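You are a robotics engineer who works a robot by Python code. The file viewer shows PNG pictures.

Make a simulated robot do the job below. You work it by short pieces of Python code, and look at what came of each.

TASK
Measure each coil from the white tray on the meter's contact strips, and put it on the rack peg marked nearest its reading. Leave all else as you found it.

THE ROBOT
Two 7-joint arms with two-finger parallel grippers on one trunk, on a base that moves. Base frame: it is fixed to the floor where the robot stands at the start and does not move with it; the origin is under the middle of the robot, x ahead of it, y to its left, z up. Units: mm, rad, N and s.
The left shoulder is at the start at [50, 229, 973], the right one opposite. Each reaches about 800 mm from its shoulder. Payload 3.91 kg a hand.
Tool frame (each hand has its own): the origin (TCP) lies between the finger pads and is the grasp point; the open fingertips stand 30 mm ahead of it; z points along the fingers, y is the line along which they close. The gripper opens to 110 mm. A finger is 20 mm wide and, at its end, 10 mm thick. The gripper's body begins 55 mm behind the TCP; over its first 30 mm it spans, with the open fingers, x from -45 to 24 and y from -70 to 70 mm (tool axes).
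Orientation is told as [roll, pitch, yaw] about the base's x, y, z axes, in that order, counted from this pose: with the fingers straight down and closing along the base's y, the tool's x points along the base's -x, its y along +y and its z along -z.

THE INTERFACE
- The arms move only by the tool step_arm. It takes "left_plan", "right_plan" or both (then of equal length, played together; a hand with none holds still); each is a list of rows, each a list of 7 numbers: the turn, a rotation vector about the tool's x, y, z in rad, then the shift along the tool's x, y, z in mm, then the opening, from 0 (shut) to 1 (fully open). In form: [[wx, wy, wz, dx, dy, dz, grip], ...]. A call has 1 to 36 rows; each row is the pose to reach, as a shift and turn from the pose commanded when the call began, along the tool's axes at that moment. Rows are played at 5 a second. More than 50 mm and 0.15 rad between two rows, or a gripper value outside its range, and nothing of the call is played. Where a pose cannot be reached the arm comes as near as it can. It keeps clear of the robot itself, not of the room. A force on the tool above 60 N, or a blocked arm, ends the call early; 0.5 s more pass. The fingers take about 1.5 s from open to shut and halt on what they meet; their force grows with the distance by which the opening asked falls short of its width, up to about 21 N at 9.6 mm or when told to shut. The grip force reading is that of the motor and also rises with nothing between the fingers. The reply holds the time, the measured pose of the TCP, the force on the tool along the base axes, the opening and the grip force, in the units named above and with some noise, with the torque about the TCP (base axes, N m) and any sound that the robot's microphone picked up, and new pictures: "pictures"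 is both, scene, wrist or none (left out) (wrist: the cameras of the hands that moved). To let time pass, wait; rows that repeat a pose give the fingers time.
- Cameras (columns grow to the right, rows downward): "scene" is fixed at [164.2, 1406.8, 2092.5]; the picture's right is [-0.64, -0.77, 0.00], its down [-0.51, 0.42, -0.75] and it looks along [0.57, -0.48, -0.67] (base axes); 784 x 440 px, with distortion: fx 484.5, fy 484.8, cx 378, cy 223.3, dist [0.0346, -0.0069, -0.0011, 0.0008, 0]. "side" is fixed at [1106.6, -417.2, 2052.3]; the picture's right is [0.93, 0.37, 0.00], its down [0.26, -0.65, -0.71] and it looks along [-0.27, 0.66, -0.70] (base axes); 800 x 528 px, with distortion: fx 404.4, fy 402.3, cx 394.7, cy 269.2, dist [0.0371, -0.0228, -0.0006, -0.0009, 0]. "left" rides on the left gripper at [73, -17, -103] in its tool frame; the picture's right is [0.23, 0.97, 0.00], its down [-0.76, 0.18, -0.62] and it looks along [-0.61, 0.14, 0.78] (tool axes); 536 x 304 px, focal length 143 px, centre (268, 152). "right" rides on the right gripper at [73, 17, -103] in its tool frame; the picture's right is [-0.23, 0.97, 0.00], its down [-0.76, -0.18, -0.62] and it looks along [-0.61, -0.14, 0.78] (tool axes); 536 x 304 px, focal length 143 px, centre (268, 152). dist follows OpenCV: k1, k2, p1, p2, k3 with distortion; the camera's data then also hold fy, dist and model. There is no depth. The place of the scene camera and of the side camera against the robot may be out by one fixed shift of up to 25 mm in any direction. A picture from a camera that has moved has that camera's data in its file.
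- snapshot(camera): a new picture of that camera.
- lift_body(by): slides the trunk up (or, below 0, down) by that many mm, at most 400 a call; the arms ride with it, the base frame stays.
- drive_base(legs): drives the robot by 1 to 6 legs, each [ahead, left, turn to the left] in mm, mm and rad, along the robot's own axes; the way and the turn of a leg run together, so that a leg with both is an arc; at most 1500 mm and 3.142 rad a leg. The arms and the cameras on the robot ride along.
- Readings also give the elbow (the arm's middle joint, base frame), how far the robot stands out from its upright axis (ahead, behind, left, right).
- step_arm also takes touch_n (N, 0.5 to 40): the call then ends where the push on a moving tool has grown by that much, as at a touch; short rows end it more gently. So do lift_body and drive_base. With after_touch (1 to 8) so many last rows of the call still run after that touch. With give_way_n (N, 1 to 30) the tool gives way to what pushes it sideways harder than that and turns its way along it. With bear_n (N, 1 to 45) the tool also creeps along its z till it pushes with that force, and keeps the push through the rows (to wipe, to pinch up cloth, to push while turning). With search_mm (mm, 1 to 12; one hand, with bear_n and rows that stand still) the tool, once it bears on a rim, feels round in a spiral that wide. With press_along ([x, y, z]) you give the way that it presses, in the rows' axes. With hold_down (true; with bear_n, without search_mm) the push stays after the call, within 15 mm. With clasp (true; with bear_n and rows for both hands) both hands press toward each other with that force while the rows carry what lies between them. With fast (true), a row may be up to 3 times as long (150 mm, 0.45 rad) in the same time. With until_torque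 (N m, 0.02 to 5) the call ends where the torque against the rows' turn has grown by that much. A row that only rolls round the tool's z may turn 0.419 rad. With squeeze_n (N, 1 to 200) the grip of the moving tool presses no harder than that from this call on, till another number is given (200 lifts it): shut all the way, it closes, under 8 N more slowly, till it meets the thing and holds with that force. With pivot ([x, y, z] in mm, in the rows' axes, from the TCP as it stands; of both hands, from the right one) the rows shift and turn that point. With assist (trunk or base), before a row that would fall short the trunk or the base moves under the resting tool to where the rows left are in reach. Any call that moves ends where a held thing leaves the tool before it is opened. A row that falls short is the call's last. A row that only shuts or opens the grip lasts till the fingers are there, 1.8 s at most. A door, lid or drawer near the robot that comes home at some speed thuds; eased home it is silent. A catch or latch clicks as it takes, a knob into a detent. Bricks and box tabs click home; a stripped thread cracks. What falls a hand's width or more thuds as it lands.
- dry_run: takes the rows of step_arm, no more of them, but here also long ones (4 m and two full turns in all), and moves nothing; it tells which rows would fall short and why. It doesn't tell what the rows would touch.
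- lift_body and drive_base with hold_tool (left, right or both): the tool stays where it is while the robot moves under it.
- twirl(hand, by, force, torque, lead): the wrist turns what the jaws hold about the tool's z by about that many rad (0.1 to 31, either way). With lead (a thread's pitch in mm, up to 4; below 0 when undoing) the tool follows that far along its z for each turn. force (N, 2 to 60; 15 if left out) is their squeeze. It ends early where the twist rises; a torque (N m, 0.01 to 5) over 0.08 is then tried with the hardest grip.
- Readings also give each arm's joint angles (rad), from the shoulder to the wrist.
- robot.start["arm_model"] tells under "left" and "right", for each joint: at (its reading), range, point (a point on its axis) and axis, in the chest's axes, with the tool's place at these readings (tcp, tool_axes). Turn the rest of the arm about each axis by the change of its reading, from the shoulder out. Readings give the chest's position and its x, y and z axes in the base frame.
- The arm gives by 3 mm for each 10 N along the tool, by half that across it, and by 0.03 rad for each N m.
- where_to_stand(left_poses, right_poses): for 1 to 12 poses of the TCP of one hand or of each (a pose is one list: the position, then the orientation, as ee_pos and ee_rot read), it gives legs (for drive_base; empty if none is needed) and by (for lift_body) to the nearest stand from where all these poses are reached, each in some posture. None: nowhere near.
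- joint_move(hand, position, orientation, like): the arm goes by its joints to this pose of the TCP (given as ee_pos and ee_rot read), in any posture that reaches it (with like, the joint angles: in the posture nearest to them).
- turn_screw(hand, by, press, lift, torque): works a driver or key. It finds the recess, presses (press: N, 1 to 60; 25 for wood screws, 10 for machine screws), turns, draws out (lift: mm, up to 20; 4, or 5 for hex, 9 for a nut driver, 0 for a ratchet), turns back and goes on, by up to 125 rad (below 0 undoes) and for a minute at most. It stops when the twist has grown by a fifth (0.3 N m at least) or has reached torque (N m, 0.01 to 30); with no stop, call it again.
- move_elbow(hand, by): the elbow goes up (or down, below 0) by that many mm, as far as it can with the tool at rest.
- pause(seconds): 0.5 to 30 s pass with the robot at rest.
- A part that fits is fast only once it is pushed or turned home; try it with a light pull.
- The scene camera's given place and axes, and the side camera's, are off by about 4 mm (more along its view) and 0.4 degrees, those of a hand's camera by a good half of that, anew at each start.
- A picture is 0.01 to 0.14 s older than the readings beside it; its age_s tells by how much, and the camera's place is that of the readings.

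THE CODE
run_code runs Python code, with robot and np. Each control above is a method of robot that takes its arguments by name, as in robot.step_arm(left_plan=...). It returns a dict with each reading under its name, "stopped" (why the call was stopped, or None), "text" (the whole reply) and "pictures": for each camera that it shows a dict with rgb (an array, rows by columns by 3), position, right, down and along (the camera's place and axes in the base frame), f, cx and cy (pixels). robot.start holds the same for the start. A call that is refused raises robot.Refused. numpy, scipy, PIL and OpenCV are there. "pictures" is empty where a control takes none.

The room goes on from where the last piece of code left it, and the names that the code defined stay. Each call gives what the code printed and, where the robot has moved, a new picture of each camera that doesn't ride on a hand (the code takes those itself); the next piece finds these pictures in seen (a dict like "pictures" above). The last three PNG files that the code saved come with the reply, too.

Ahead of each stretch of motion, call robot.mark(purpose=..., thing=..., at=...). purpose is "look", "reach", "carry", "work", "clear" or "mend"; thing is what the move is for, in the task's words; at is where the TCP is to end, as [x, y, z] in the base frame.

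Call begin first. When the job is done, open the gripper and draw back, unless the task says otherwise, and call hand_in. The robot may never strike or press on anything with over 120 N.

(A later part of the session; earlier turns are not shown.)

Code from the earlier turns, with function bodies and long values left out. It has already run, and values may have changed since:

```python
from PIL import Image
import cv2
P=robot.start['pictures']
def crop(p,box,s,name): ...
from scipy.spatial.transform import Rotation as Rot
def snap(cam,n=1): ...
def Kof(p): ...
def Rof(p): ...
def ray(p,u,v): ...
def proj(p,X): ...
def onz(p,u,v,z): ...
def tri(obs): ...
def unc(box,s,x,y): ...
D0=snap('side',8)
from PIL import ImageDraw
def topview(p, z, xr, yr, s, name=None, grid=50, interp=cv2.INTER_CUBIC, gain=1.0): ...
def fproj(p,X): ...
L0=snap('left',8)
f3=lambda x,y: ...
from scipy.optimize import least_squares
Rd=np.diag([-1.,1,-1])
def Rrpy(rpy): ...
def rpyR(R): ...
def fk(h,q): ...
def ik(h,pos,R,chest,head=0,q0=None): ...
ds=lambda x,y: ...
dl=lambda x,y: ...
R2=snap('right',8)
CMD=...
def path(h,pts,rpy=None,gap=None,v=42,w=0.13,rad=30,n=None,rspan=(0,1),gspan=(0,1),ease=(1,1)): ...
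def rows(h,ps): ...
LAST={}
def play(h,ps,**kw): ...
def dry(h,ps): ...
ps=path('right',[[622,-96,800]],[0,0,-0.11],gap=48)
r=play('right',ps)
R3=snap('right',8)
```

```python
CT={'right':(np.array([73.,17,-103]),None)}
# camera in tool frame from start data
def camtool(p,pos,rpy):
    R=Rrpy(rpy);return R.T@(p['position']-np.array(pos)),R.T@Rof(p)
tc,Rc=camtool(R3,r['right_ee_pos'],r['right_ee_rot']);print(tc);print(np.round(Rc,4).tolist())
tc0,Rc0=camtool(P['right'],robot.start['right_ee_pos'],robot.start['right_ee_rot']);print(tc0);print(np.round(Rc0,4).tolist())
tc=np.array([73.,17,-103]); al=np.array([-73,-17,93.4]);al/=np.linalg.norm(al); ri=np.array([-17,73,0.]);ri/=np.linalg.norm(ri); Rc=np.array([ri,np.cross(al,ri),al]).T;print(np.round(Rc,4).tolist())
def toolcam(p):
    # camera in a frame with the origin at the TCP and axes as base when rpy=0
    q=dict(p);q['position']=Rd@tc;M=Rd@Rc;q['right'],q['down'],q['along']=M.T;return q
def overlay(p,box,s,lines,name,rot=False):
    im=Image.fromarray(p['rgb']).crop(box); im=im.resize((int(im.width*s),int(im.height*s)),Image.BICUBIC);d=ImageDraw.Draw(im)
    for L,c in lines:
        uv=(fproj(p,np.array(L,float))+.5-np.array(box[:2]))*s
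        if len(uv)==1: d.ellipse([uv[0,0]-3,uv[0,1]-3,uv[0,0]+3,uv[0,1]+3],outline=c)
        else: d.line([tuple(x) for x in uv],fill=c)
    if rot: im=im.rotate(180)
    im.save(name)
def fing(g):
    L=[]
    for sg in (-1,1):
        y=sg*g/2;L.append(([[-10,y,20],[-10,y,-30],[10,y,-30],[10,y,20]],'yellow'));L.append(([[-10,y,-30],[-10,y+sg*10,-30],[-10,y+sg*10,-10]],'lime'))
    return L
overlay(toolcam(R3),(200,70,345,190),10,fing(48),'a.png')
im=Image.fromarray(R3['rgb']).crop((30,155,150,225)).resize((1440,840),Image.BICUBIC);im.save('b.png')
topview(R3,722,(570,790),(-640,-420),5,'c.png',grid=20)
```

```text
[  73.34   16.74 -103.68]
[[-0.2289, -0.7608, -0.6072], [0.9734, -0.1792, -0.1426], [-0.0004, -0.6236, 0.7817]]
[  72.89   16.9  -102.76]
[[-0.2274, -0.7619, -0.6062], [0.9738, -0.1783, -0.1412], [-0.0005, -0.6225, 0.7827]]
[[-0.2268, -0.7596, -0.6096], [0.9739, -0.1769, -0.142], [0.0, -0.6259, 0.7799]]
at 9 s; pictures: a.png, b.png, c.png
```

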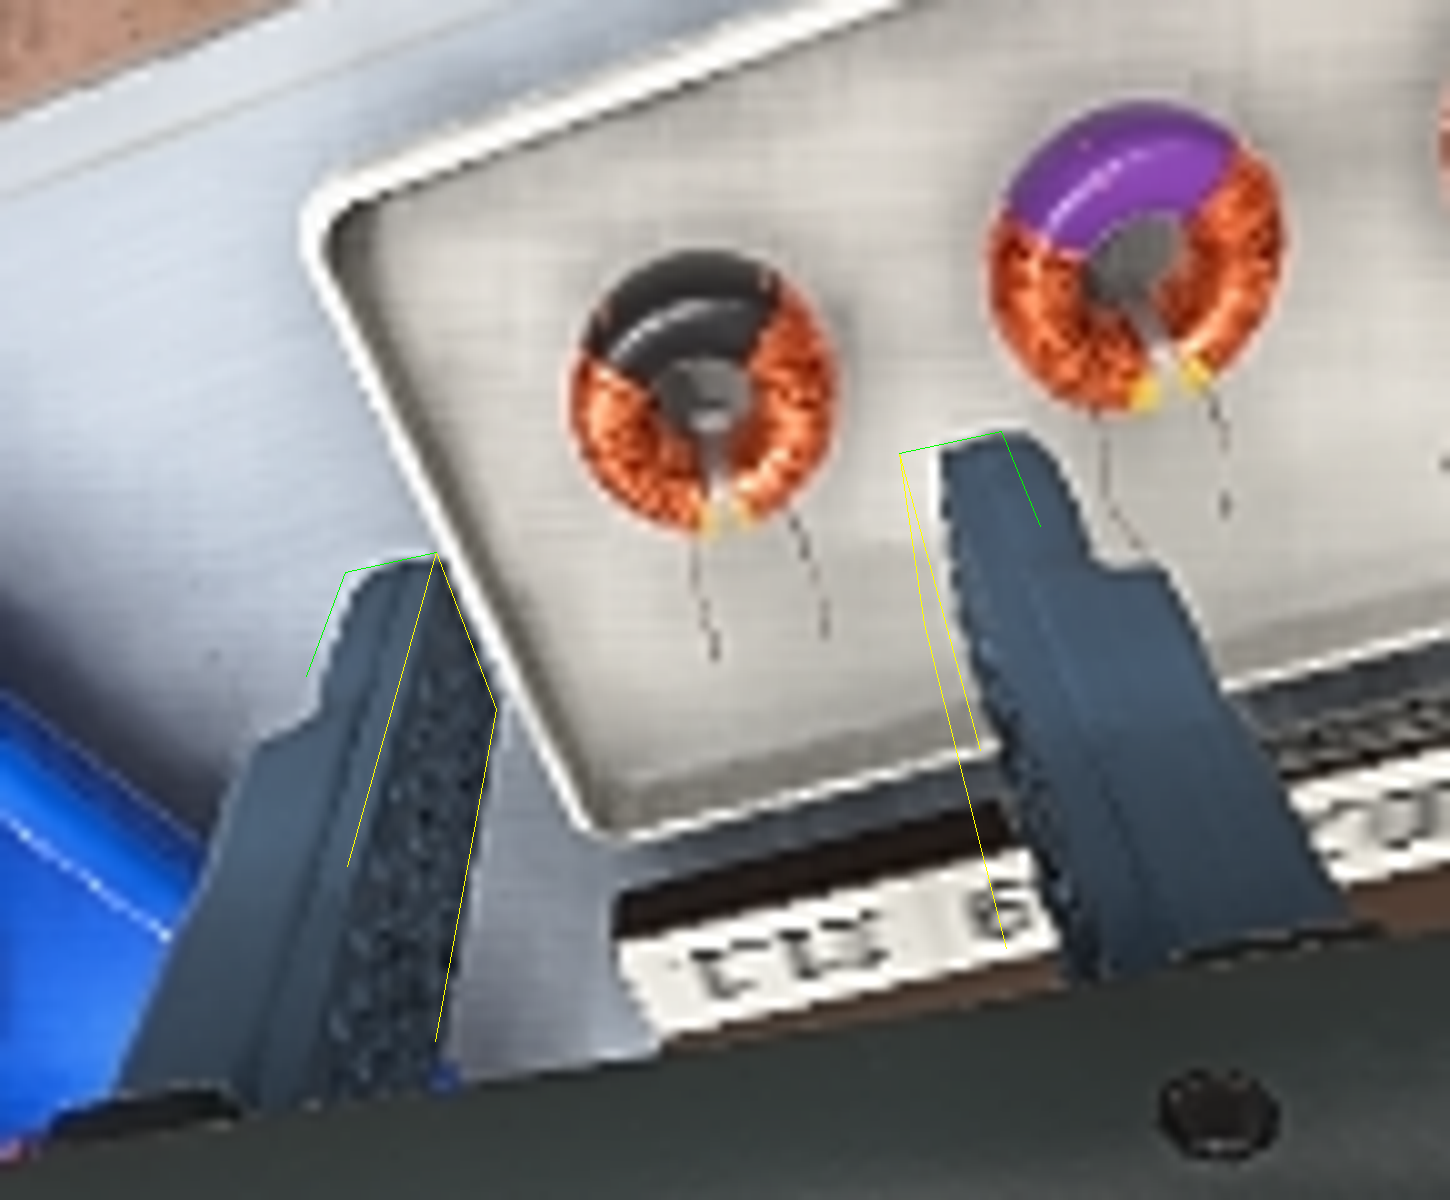

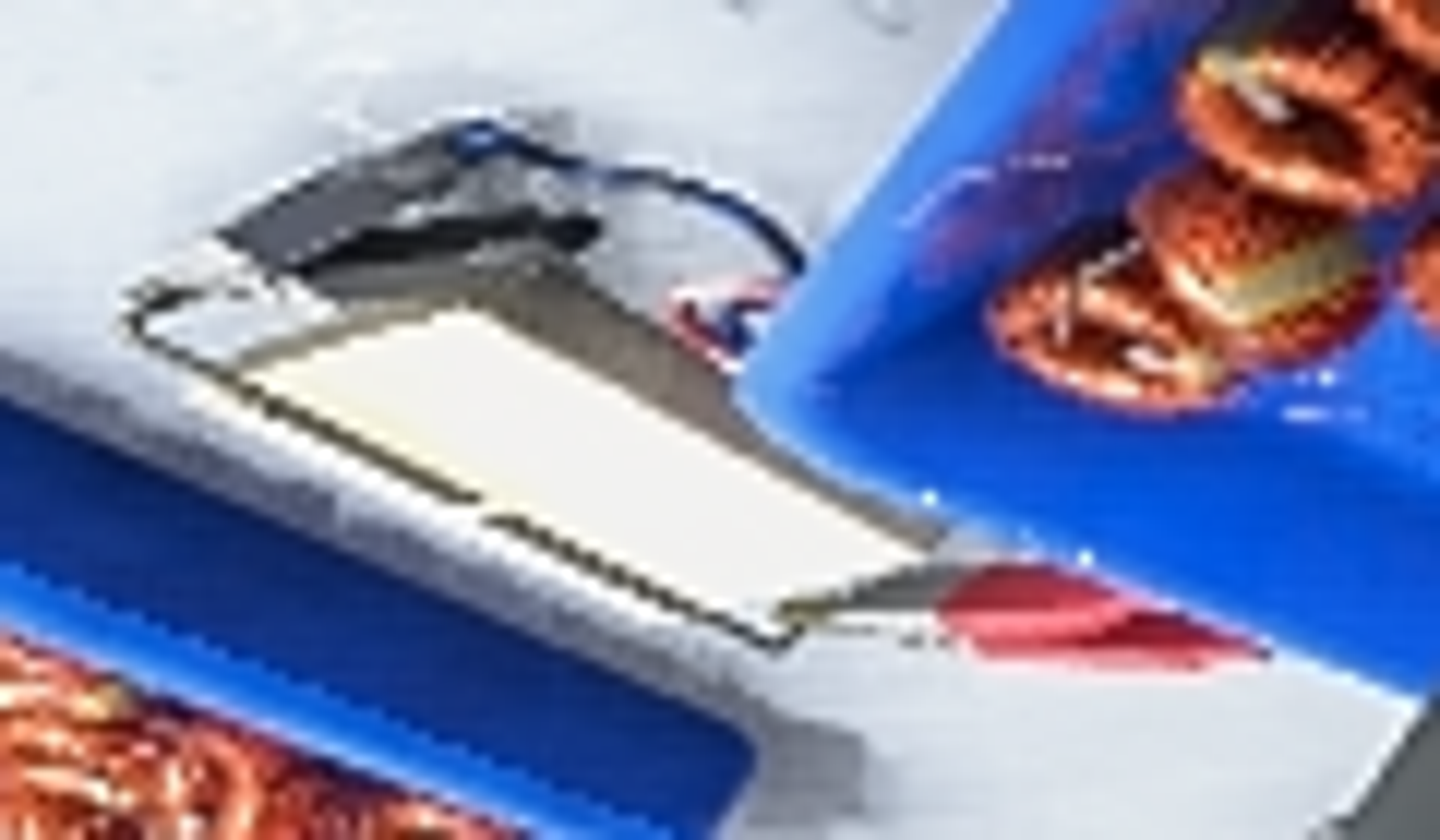

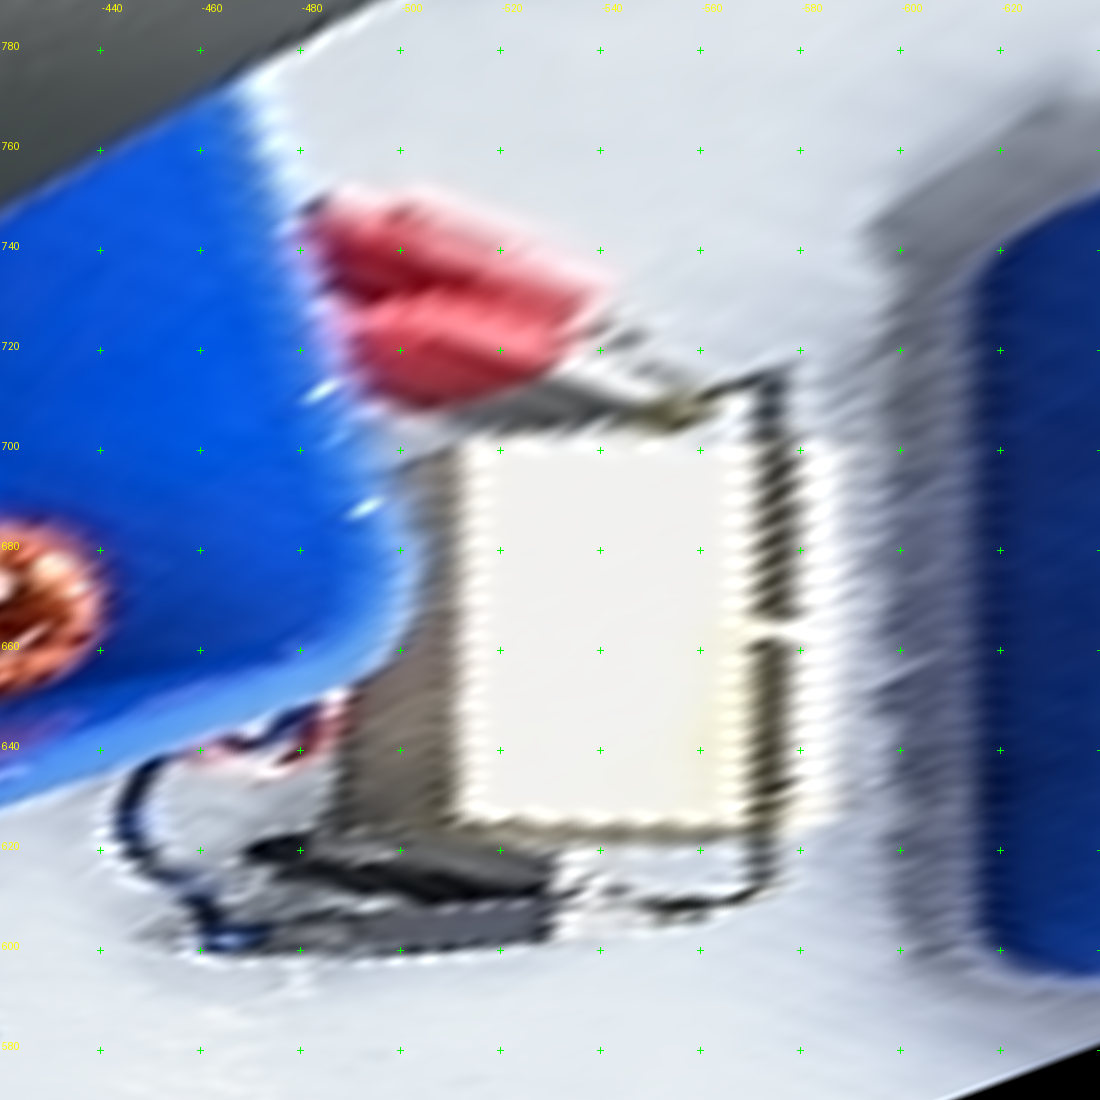

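```python
from scipy.ndimage import map_coordinates, gaussian_filter
from scipy.spatial import ConvexHull
al=np.array([-0.6070,-0.1414,0.7820]);al/=np.linalg.norm(al); Rc=np.array([ri,np.cross(al,ri),al]).T
def corr(p,c,e=None):
    # c: mount error (3 shift in tool axes, 3 turn in camera axes); e: extra pose noise
    q=dict(p);M=Rof(p);Rt=M@Rc.T;c=np.array(c,float)+(0 if e is None else e)
    q['position']=p['position']+Rt@c[:3];M=M@Rot.from_rotvec(c[3:6]).as_matrix();q['right'],q['down'],q['along']=M.T
    return q
def coilpts(C,Ro,H,rc=5.0):
    th=np.linspace(0,2*np.pi,72,endpoint=False);o=[]
    for sg in(-1,1):
        for a in np.linspace(0,np.pi/2,6):
            rr=Ro-rc+rc*np.cos(a);z=sg*(H/2-rc+rc*np.sin(a))
            o.append(np.c_[rr*np.cos(th),rr*np.sin(th),np.full(72,z)])
    return np.vstack(o)+C
def hulld(p,X,E):
    h=ConvexHull(fproj(p,X));return (E@h.equations[:,:2].T+h.equations[:,2]).max(1)
def edges(p,X,rng=3.0,n=60,minstr=10):
    uv=fproj(p,X);h=ConvexHull(uv);V=uv[h.vertices];V=np.vstack([V,V[:1]])
    s=np.r_[0,np.cumsum(np.linalg.norm(np.diff(V,axis=0),axis=1))]
    f=lambda t:np.c_[np.interp(t%s[-1],s,V[:,0]),np.interp(t%s[-1],s,V[:,1])]
    t=np.linspace(0,s[-1],n,endpoint=False);Q=f(t);T=f(t+.7)-f(t-.7);T/=np.linalg.norm(T,axis=1)[:,None];N=np.c_[T[:,1],-T[:,0]]
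    return edgeat(p,Q,N,rng,minstr)
def edgeat(p,Q,N,rng,minstr=10,sign=0):
    im=p['rgbf'];d=np.arange(-rng-.5,rng+.51,.1);E=[]
    for q,nn in zip(Q,N):
        xy=q+d[:,None]*nn
        if xy[:,0].min()<0 or xy[:,1].min()<0 or xy[:,0].max()>im.shape[1]-1 or xy[:,1].max()>im.shape[0]-1: continue
        pr=cv2.remap(im.astype(np.float32),xy[None,:,0].astype(np.float32),xy[None,:,1].astype(np.float32),cv2.INTER_CUBIC)[0]
        df=pr[10:]-pr[:-10]
        g=np.linalg.norm(df,axis=1) if sign==0 else sign*df.sum(1)
        i=g.argmax()
        if g[i]>minstr and 0<i<len(g)-1: E.append(q+d[i+5]*nn)
    return np.array(E).reshape(-1,2)
def showfit(p,box,s,Es,Xs,name):
    im=Image.fromarray(p['rgb']).crop(box); im=im.resize((int(im.width*s),int(im.height*s)),Image.BICUBIC);d=ImageDraw.Draw(im)
    for E in Es:
        for x,y in (E+.5-np.array(box[:2]))*s: d.ellipse([x-2,y-2,x+2,y+2],fill='cyan')
    for X in Xs:
        uv=fproj(p,X);h=ConvexHull(uv);V=(uv[np.r_[h.vertices,h.vertices[0]]]+.5-np.array(box[:2]))*s;d.line([tuple(v) for v in V],fill='lime')
    im.save(name)
CC=np.array([[627,76.5,717.7],[626,19,717.7],[625,-38.5,717.7],[623.5,-97,717.7]])
c0=np.array([0,-1.,0,0,0,0])
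obs=[]
for nm,p,idx in (('R3',R3,[0,1,2,3]),('R2',R2,[0,1,3])):
    for i in idx:
        E=edges(corr(p,c0),coilpts(CC[i],18.3,17),rng=2.5,minstr=60);obs.append((nm,p,i,E))
def res(x):
    C=np.c_[x[:8].reshape(4,2),np.full(4,x[8])];c=x[11:17];o=[]
    for nm,p,i,E in obs:
        e=x[17:23] if nm=='R3' else x[23:29]
        o.append(hulld(corr(p,c,e),coilpts(C[i],x[9],x[10]),E)/0.6)
    o.append(c/np.array([2,2,2,.004,.004,.004]));o.append(x[17:29]/np.tile([.5,.5,.5,.001,.001,.001],2))
    o.append([(np.linalg.norm(C[0]-C[3])-172.3)/0.7])
    # fingertips
    tcam=corr(toolcam(R3),c);g=x[29]
    uv=fproj(tcam,np.array([[-10,g/2,-30],[-10,-g/2,-30.]]));me=np.array([unc((200,70),10,938,450),unc((200,70),10,438,556)])
    o.append((uv-me).ravel()/0.5)
    return np.concatenate(o)
x0=np.r_[CC[:,:2].ravel(),717.7,18.3,17,c0,np.zeros(12),50]
s=least_squares(res,x0,loss='soft_l1',x_scale=np.r_[np.ones(14),np.ones(3)*.003,np.tile([1,1,1,.003,.003,.003],2),1]);x=s.x
print(x[:8].reshape(4,2),x[8:11],x[11:14],x[14:17]*1000,x[29]);CAL=x[11:17].copy()
CC=np.c_[x[:8].reshape(4,2),np.full(4,x[8])];RO,HH=x[9],x[10]
showfit(corr(R3,CAL,x[17:23]),(240,30,460,150),7,[o[3] for o in obs if o[0]=='R3'],[coilpts(c,RO,HH) for c in CC],'a.png')
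showfit(corr(R2,CAL,x[23:29]),(150,90,290,190),9,[o[3] for o in obs if o[0]=='R2'],[coilpts(c,RO,HH) for c in CC],'b.png')
topview(corr(R3,CAL),x[8]-HH/2+1,(575,710),(-150,130),5.5,'c.png',grid=10)
```

```text
[[628.22  73.98]
 [627.02  16.6 ]
 [625.73 -40.84]
 [624.41 -98.24]] [714.95  17.63  17.98] [-0.57 -2.18  1.3 ] [-0.9   0.65 -2.22] 51.207385105592365
at 9 s; pictures: a.png, b.png, c.png
```

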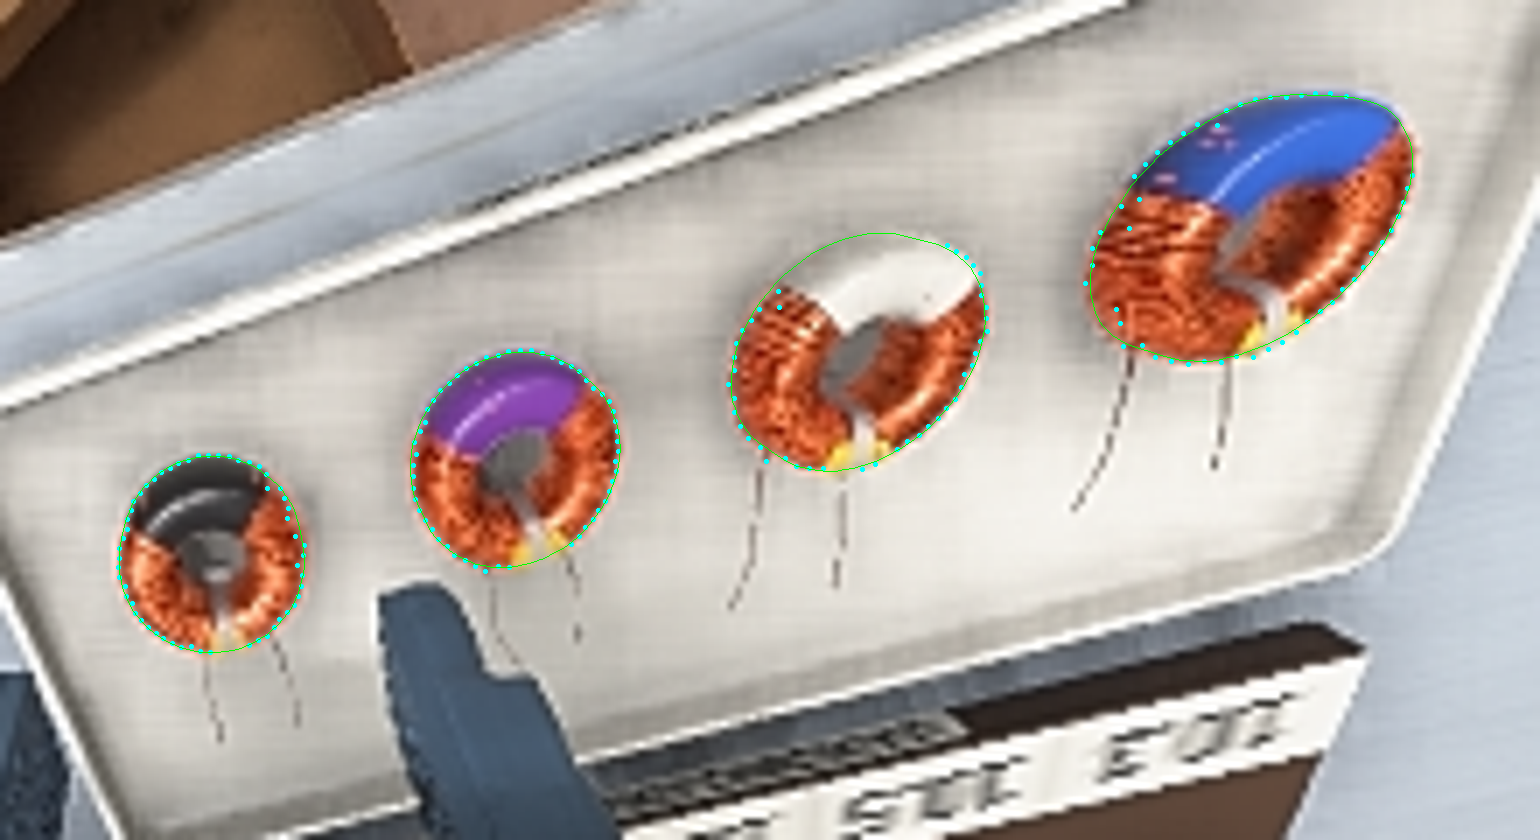

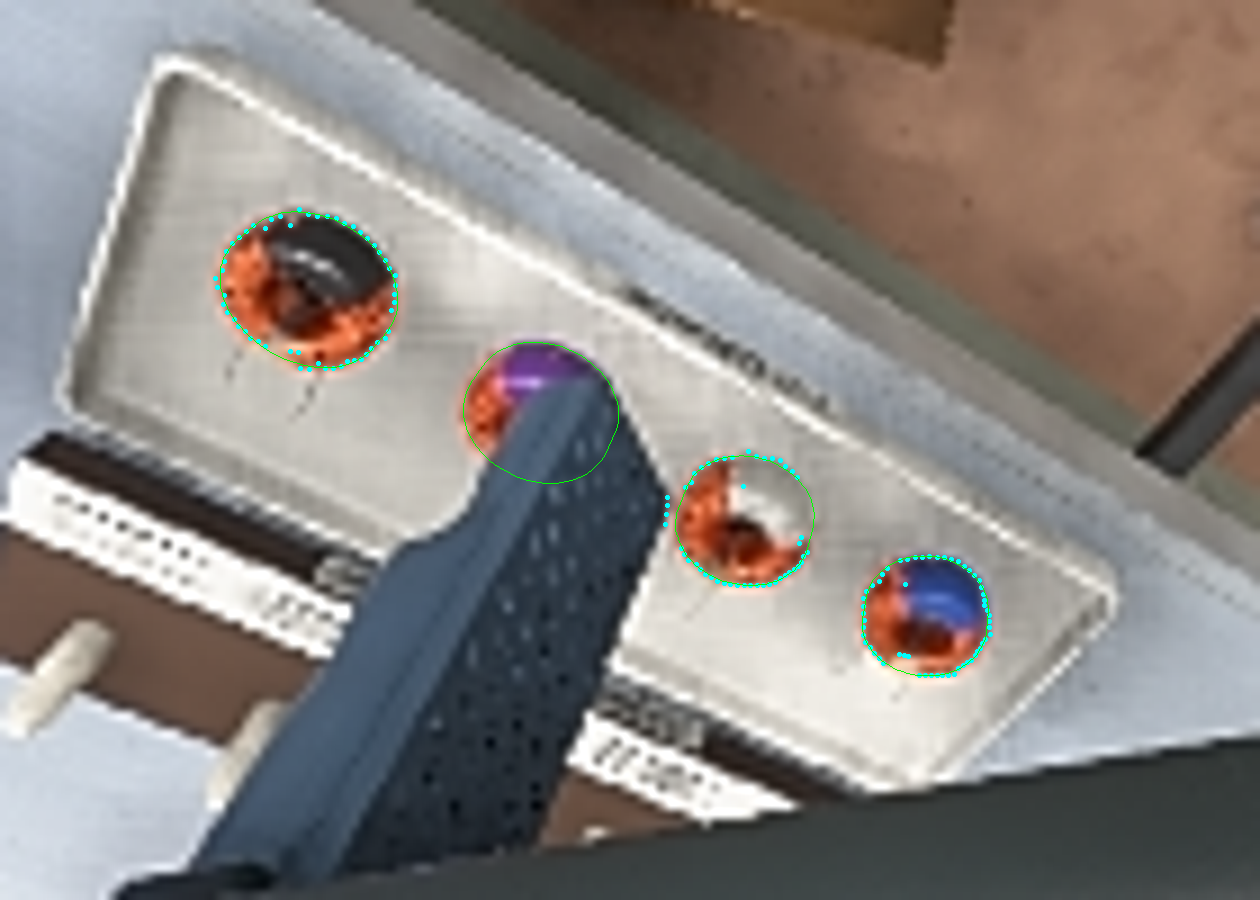

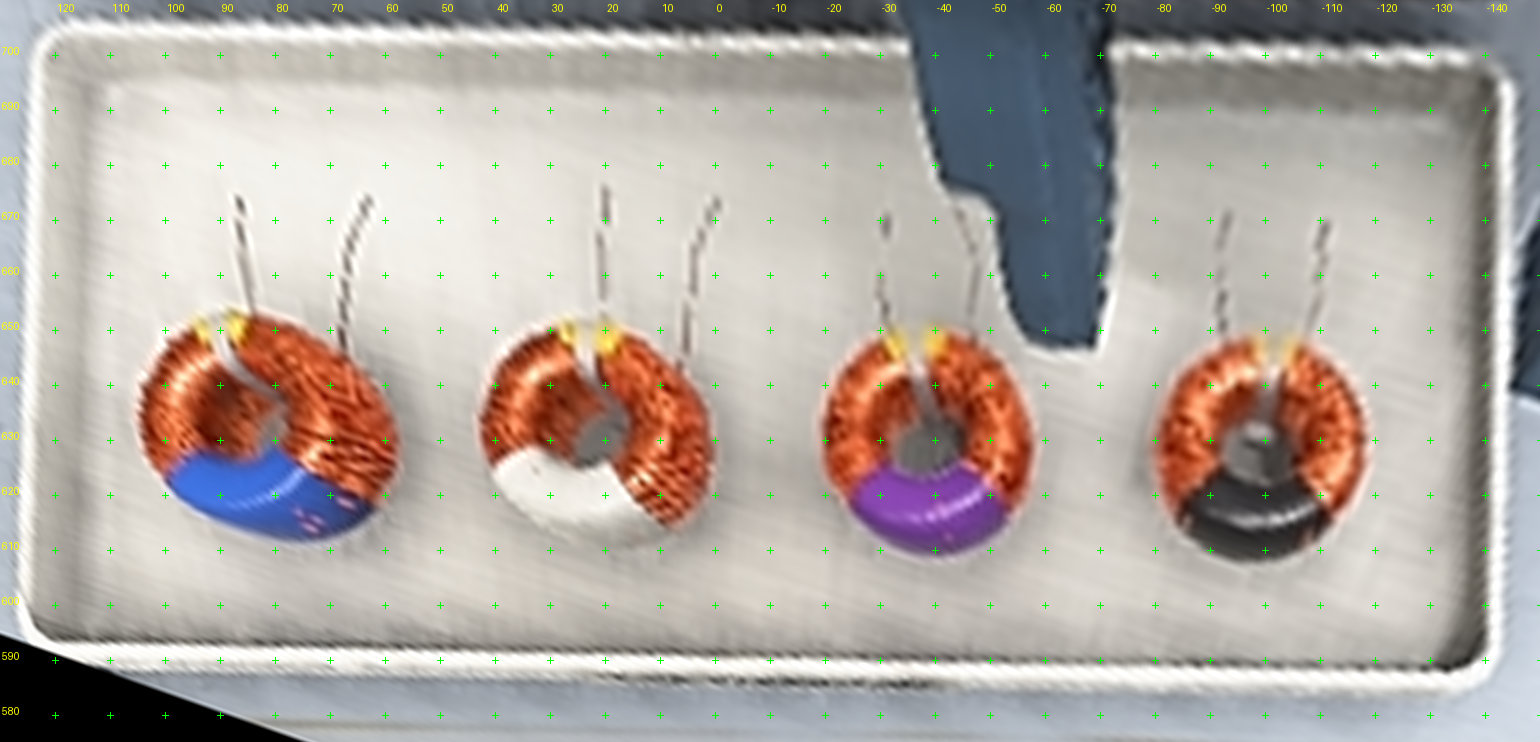

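```python
robot.mark(purpose="reach",thing="black-marked coil on the white tray",at=[624,-98,739])
ps=path('right',[[624,-97.8,738.8]],[0,0,-0.085],gap=44,v=16,gspan=(0,0.01))
r=play('right',ps,touch_n=5)
R4=snap('right',8)
overlay(corr(R4,CAL),(170,20,536,200),4,[(coilpts(c,RO,HH)[ConvexHull(fproj(corr(R4,CAL),coilpts(c,RO,HH))).vertices],'lime') for c in CC],'a.png')
topview(corr(R4,CAL),715,(560,830),(-170,140),4,'b.png',grid=20)
```

```text
cmd [624.  -97.8 738.8] | ee_pos=[623.9, -97.8, 738.8] ee_rot=[0.0, -0.006, -0.083] contact_force=[-0.3, 0.0, 0.1] torque=[-0.01, 0.02, -0.04] finger_gap=44.4 gripper_force=0.1 joint angles=[1.127, 1.539, -1.264, 1.95, -1.637, 1.449, -1.805] chest [57.6, -71.4, 973.4] t 12.1
["right joints allow a turn about the tool's z of: [4.712, -1.047]"]
at 12 s; pictures: scene, side, a.png, b.png
```

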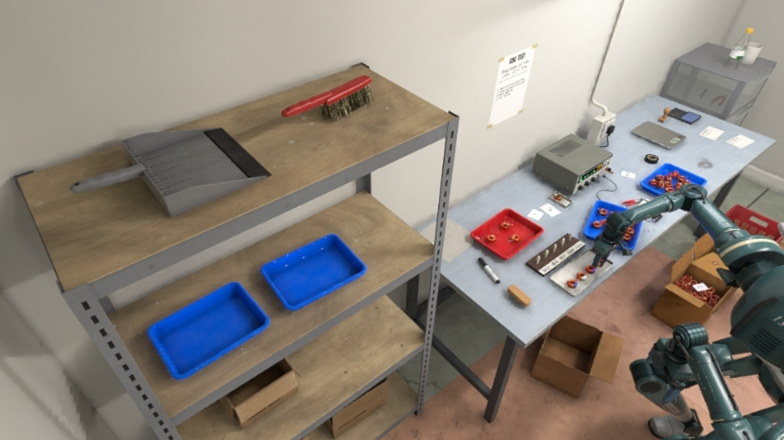

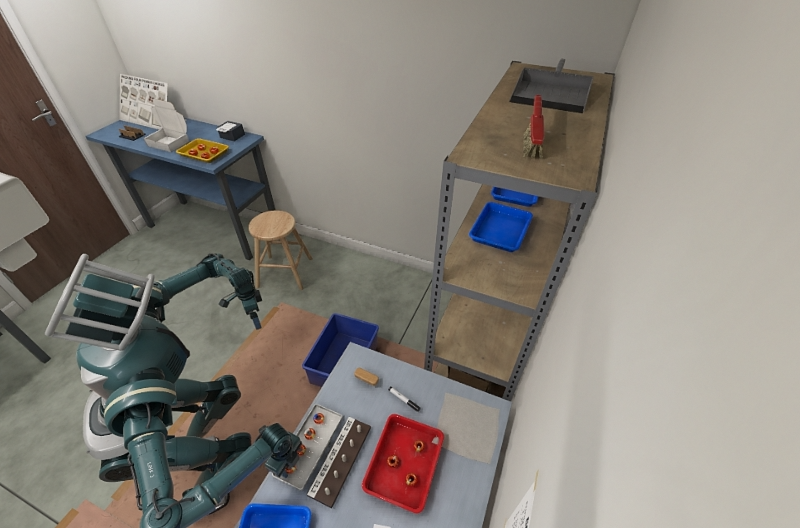

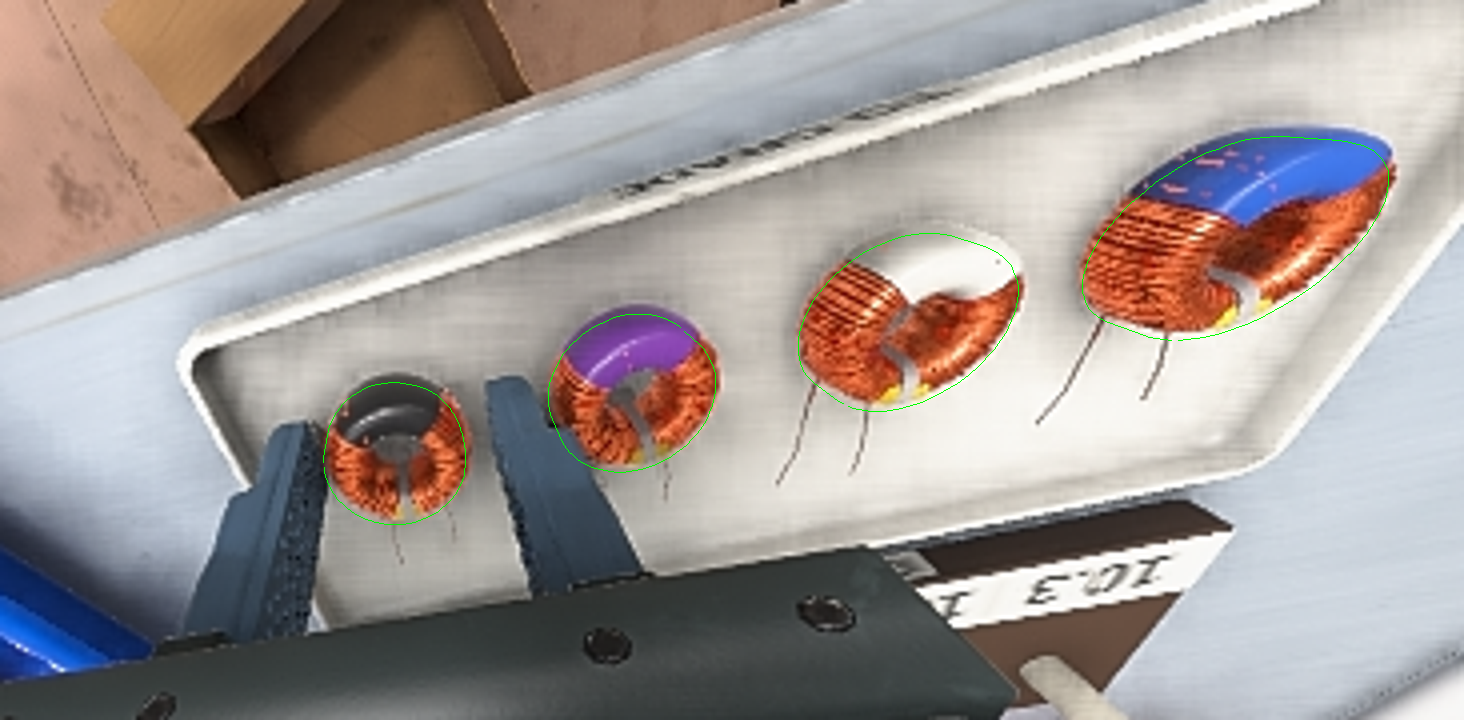

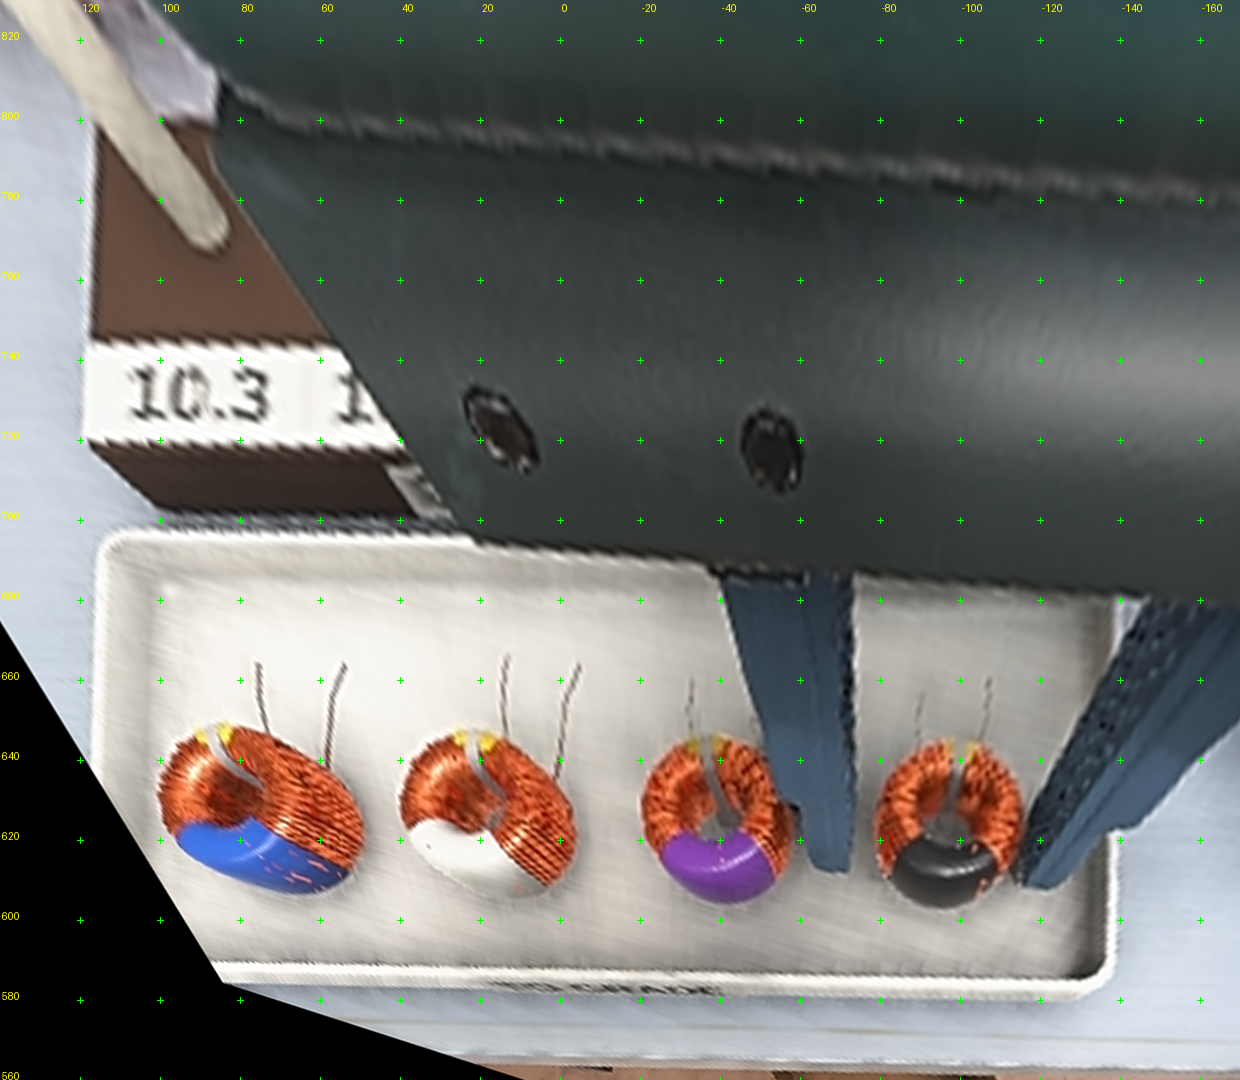

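```python
def grip(h,gap,n=1,**kw):
    p,R,g=CMD[h];return play(h,[[p,R,gap/110]]*n,**kw)
r=grip('right',0,squeeze_n=14)
R5=snap('right',6)
ps=path('right',[[624,-97.8,818],[669,-557,818],[669,-557,788]],[0,0,-1.59],v=45,rspan=(0.08,0.93))
print(len(ps));dry('right',ps)
if 30<r['right_finger_gap']<39:
    robot.mark(purpose="carry",thing="black-marked coil to the meter's contact strips",at=[669,-557,748])
    r=play('right',ps)
    R6=snap('right',8)
    crop(R6,(0,0,536,304),3,'b.png');topview(corr(R6,CAL),715,(570,790),(-660,-440),5,'c.png',grid=20)
crop(R5,(200,70,345,190),8,'a.png')
```

```text
cmd [624.  -97.8 738.8] | ee_pos=[623.9, -97.9, 738.8] ee_rot=[0.0, -0.006, -0.083] contact_force=[-0.5, 0.3, -0.3] torque=[0.04, -0.01, 0.0] finger_gap=35.8 gripper_force=12.3 joint angles=[1.127, 1.539, -1.264, 1.95, -1.639, 1.449, -1.805] chest [57.5, -71.5, 973.4] t 13.0
["right joints allow a turn about the tool's z of: [4.712, -1.047]"]
17
every row is in reach
cmd [ 669. -557.  788.] | ee_pos=[669.9, -557.5, 787.7] ee_rot=[-0.005, -0.001, -1.592] contact_force=[-0.6, -0.7, 0.5] torque=[0.04, 0.0, 0.0] finger_gap=35.8 gripper_force=12.0 joint angles=[1.33, 2.084, -1.559, 1.033, -1.37, 1.466, -1.768] chest [57.8, -72.0, 973.6] t 16.8
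["right joints allow a turn about the tool's z of: [4.887, -1.222]"]
at 17 s; pictures: scene, side, b.png, c.png, a.png
```

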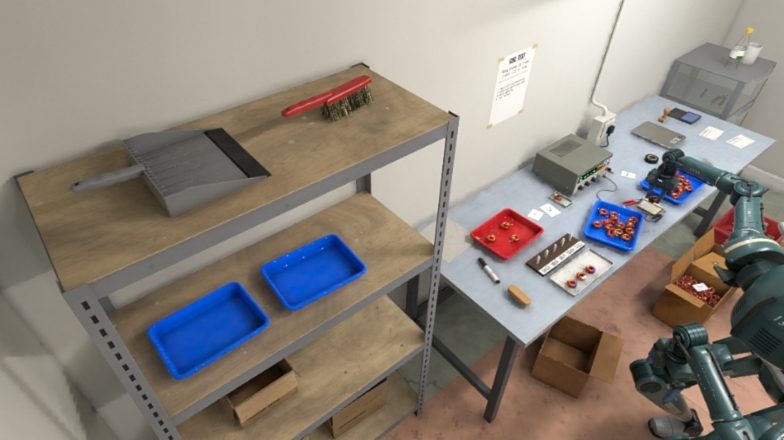

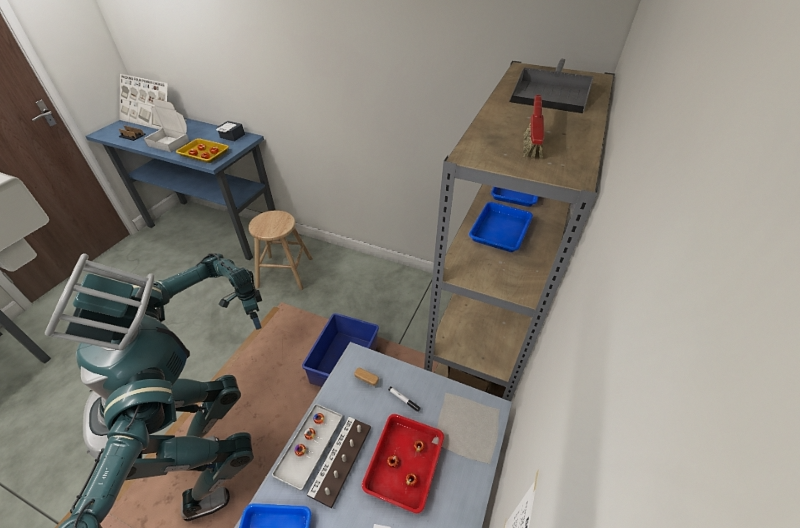

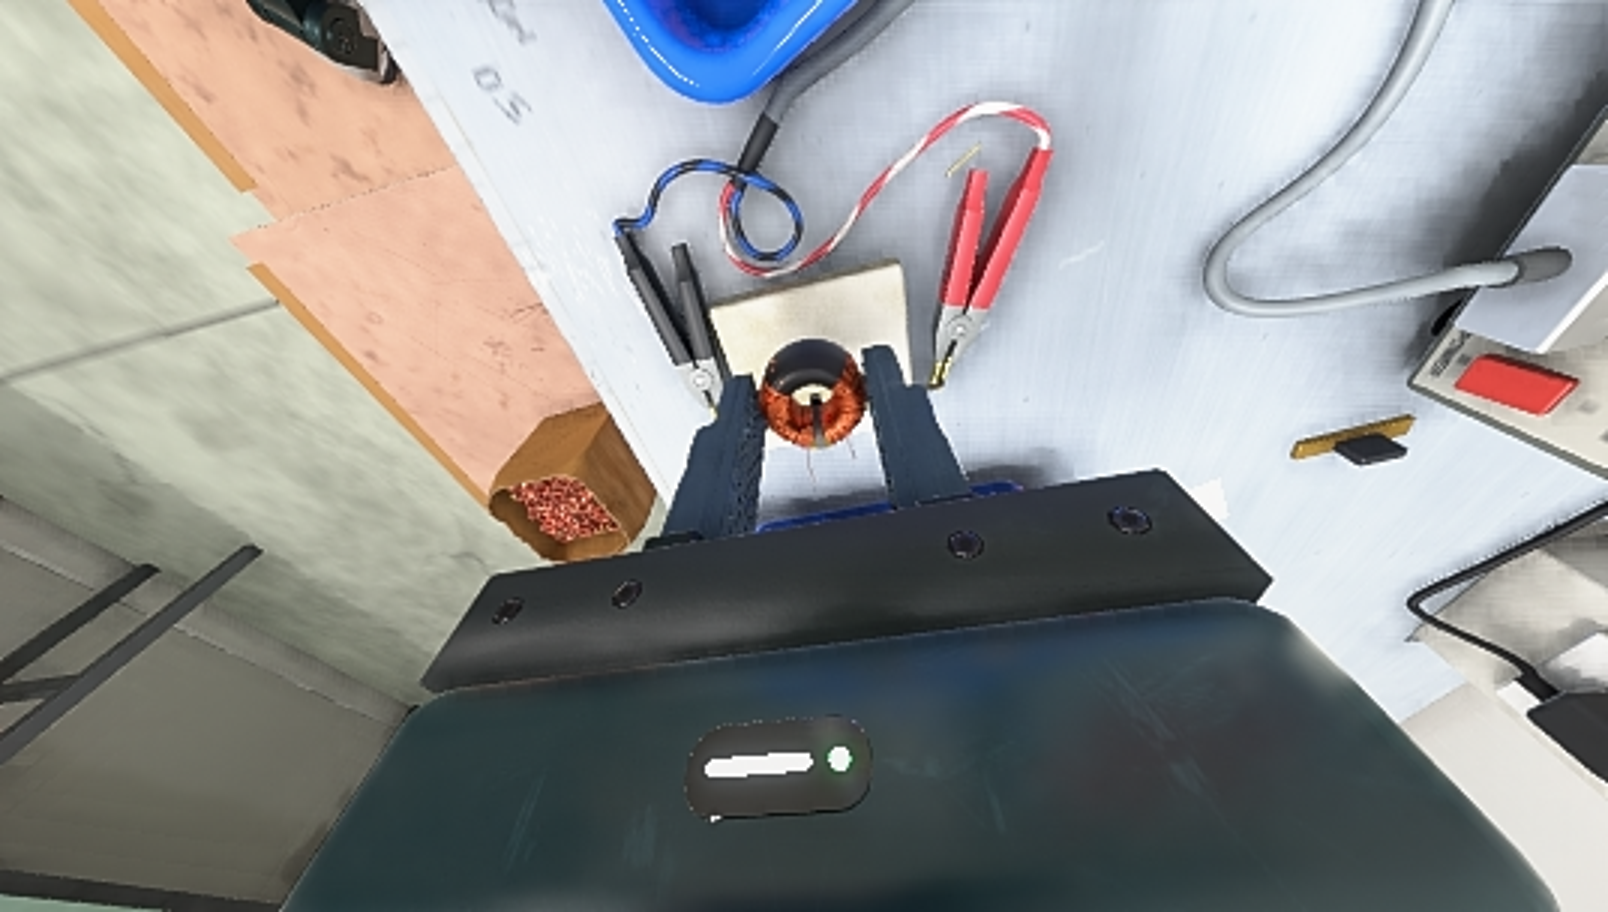

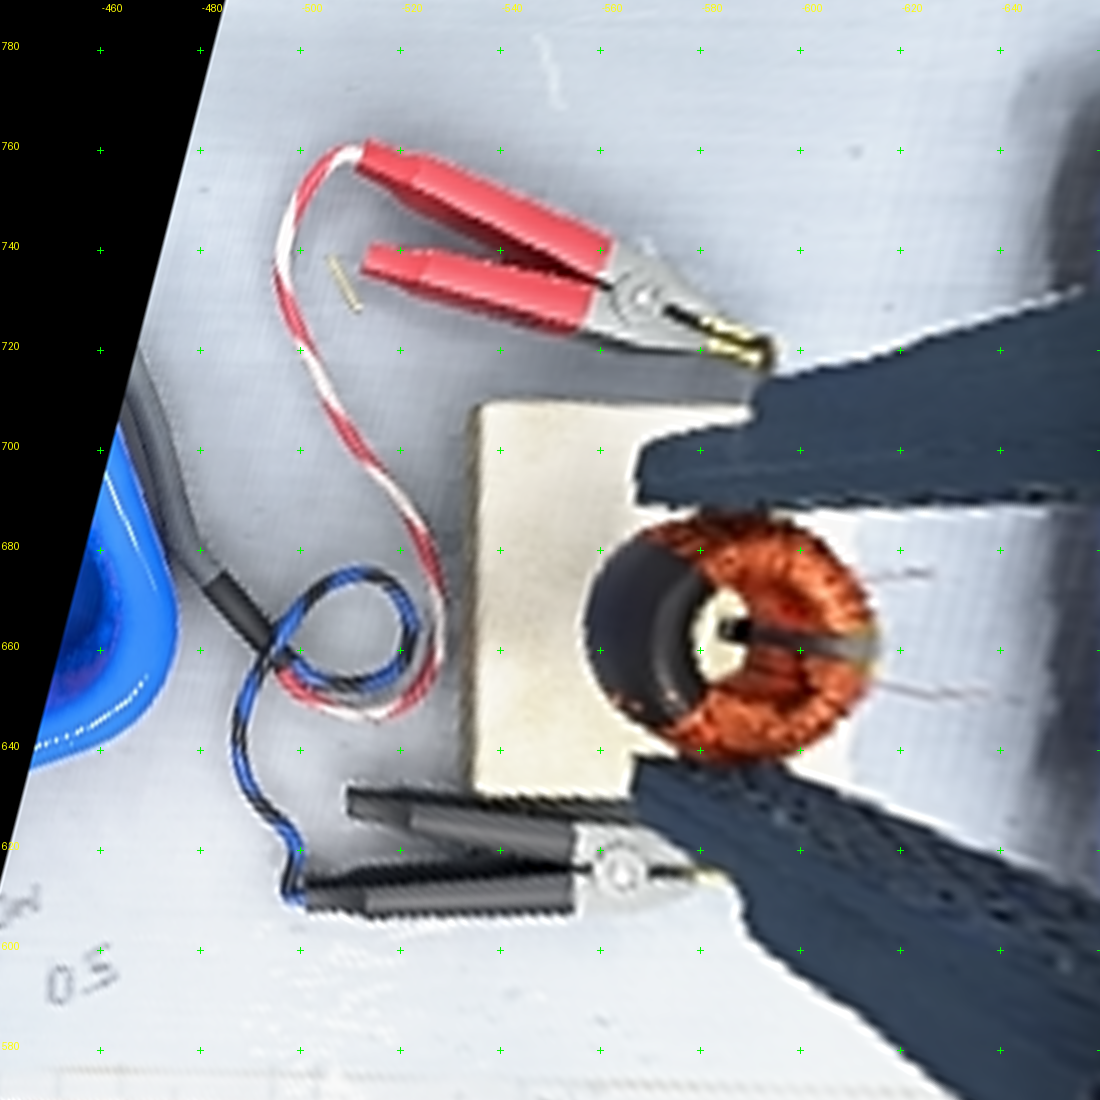

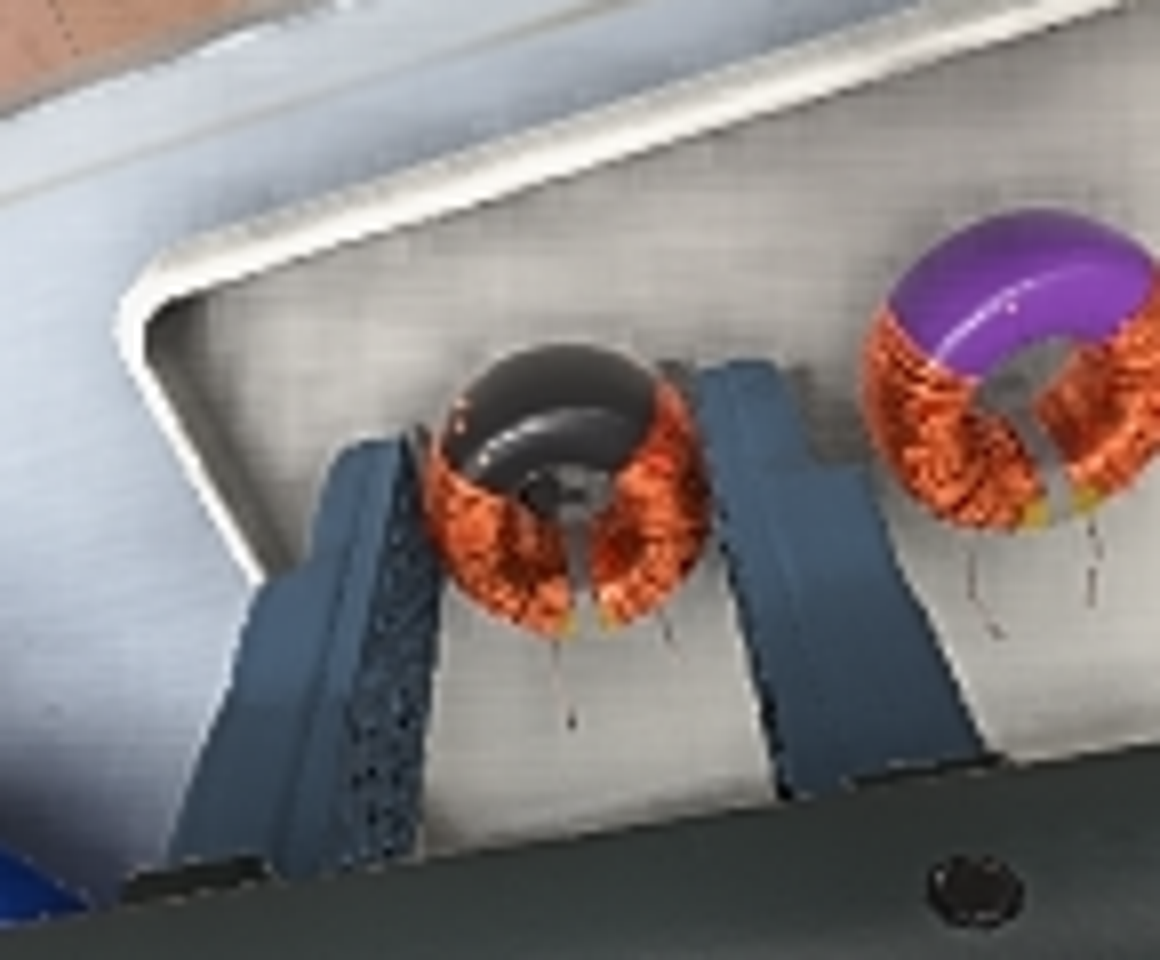

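```python
tcl,Rcl=camtool(P['left'],robot.start['left_ee_pos'],robot.start['left_ee_rot'])
def vcam(pos,rpy,t=tcl,Rm=Rcl):
    R=Rrpy(rpy);q={k:v for k,v in L0.items() if k in('f','cx','cy')};q['position']=np.array(pos)+R@t;M=R@Rm;q['right'],q['down'],q['along']=M.T;return q
DX=np.array([[948,-420,783],[943,-522,782],[941,-575,782],[945,-470,796],[945,-470,768]])
print(fproj(L0,DX).round(0).tolist())
for pos,yaw in (([400,90,850],0),([400,90,850],-.04),([400,60,850],0),([370,50,850],0.04),([370,50,820],0.03),([420,70,830],-.04)):
    print(pos,yaw,fproj(vcam(pos,[0,0,yaw]),DX).round(0).tolist()); dry('left',path('left',[pos],[0,0,yaw]))
crop(R6,(225,75,330,175),11,'a.png')
S6=snap('scene',8);crop(S6,(625,175,685,230),18,'b.png')
```

```text
[[52.0, 243.0], [10.0, 239.0], [-14.0, 237.0], [25.0, 246.0], [38.0, 236.0]]
[400, 90, 850] 0 [[65.0, 243.0], [24.0, 238.0], [1.0, 236.0], [40.0, 246.0], [51.0, 235.0]]
every row is in reach
[400, 90, 850] -0.04 [[78.0, 246.0], [39.0, 242.0], [18.0, 241.0], [54.0, 249.0], [64.0, 239.0]]
every row is in reach
[400, 60, 850] 0 [[77.0, 243.0], [36.0, 239.0], [14.0, 237.0], [52.0, 246.0], [63.0, 236.0]]
every row is in reach
[370, 50, 850] 0.04 [[74.0, 244.0], [33.0, 240.0], [10.0, 238.0], [49.0, 247.0], [60.0, 237.0]]
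every row is in reach
[370, 50, 820] 0.03 [[67.0, 256.0], [24.0, 252.0], [-1.0, 250.0], [40.0, 260.0], [52.0, 249.0]]
every row is in reach
[420, 70, 830] -0.04 [[74.0, 251.0], [33.0, 248.0], [11.0, 246.0], [49.0, 255.0], [60.0, 244.0]]
every row is in reach
at 17 s; pictures: scene, side, a.png, b.png
```

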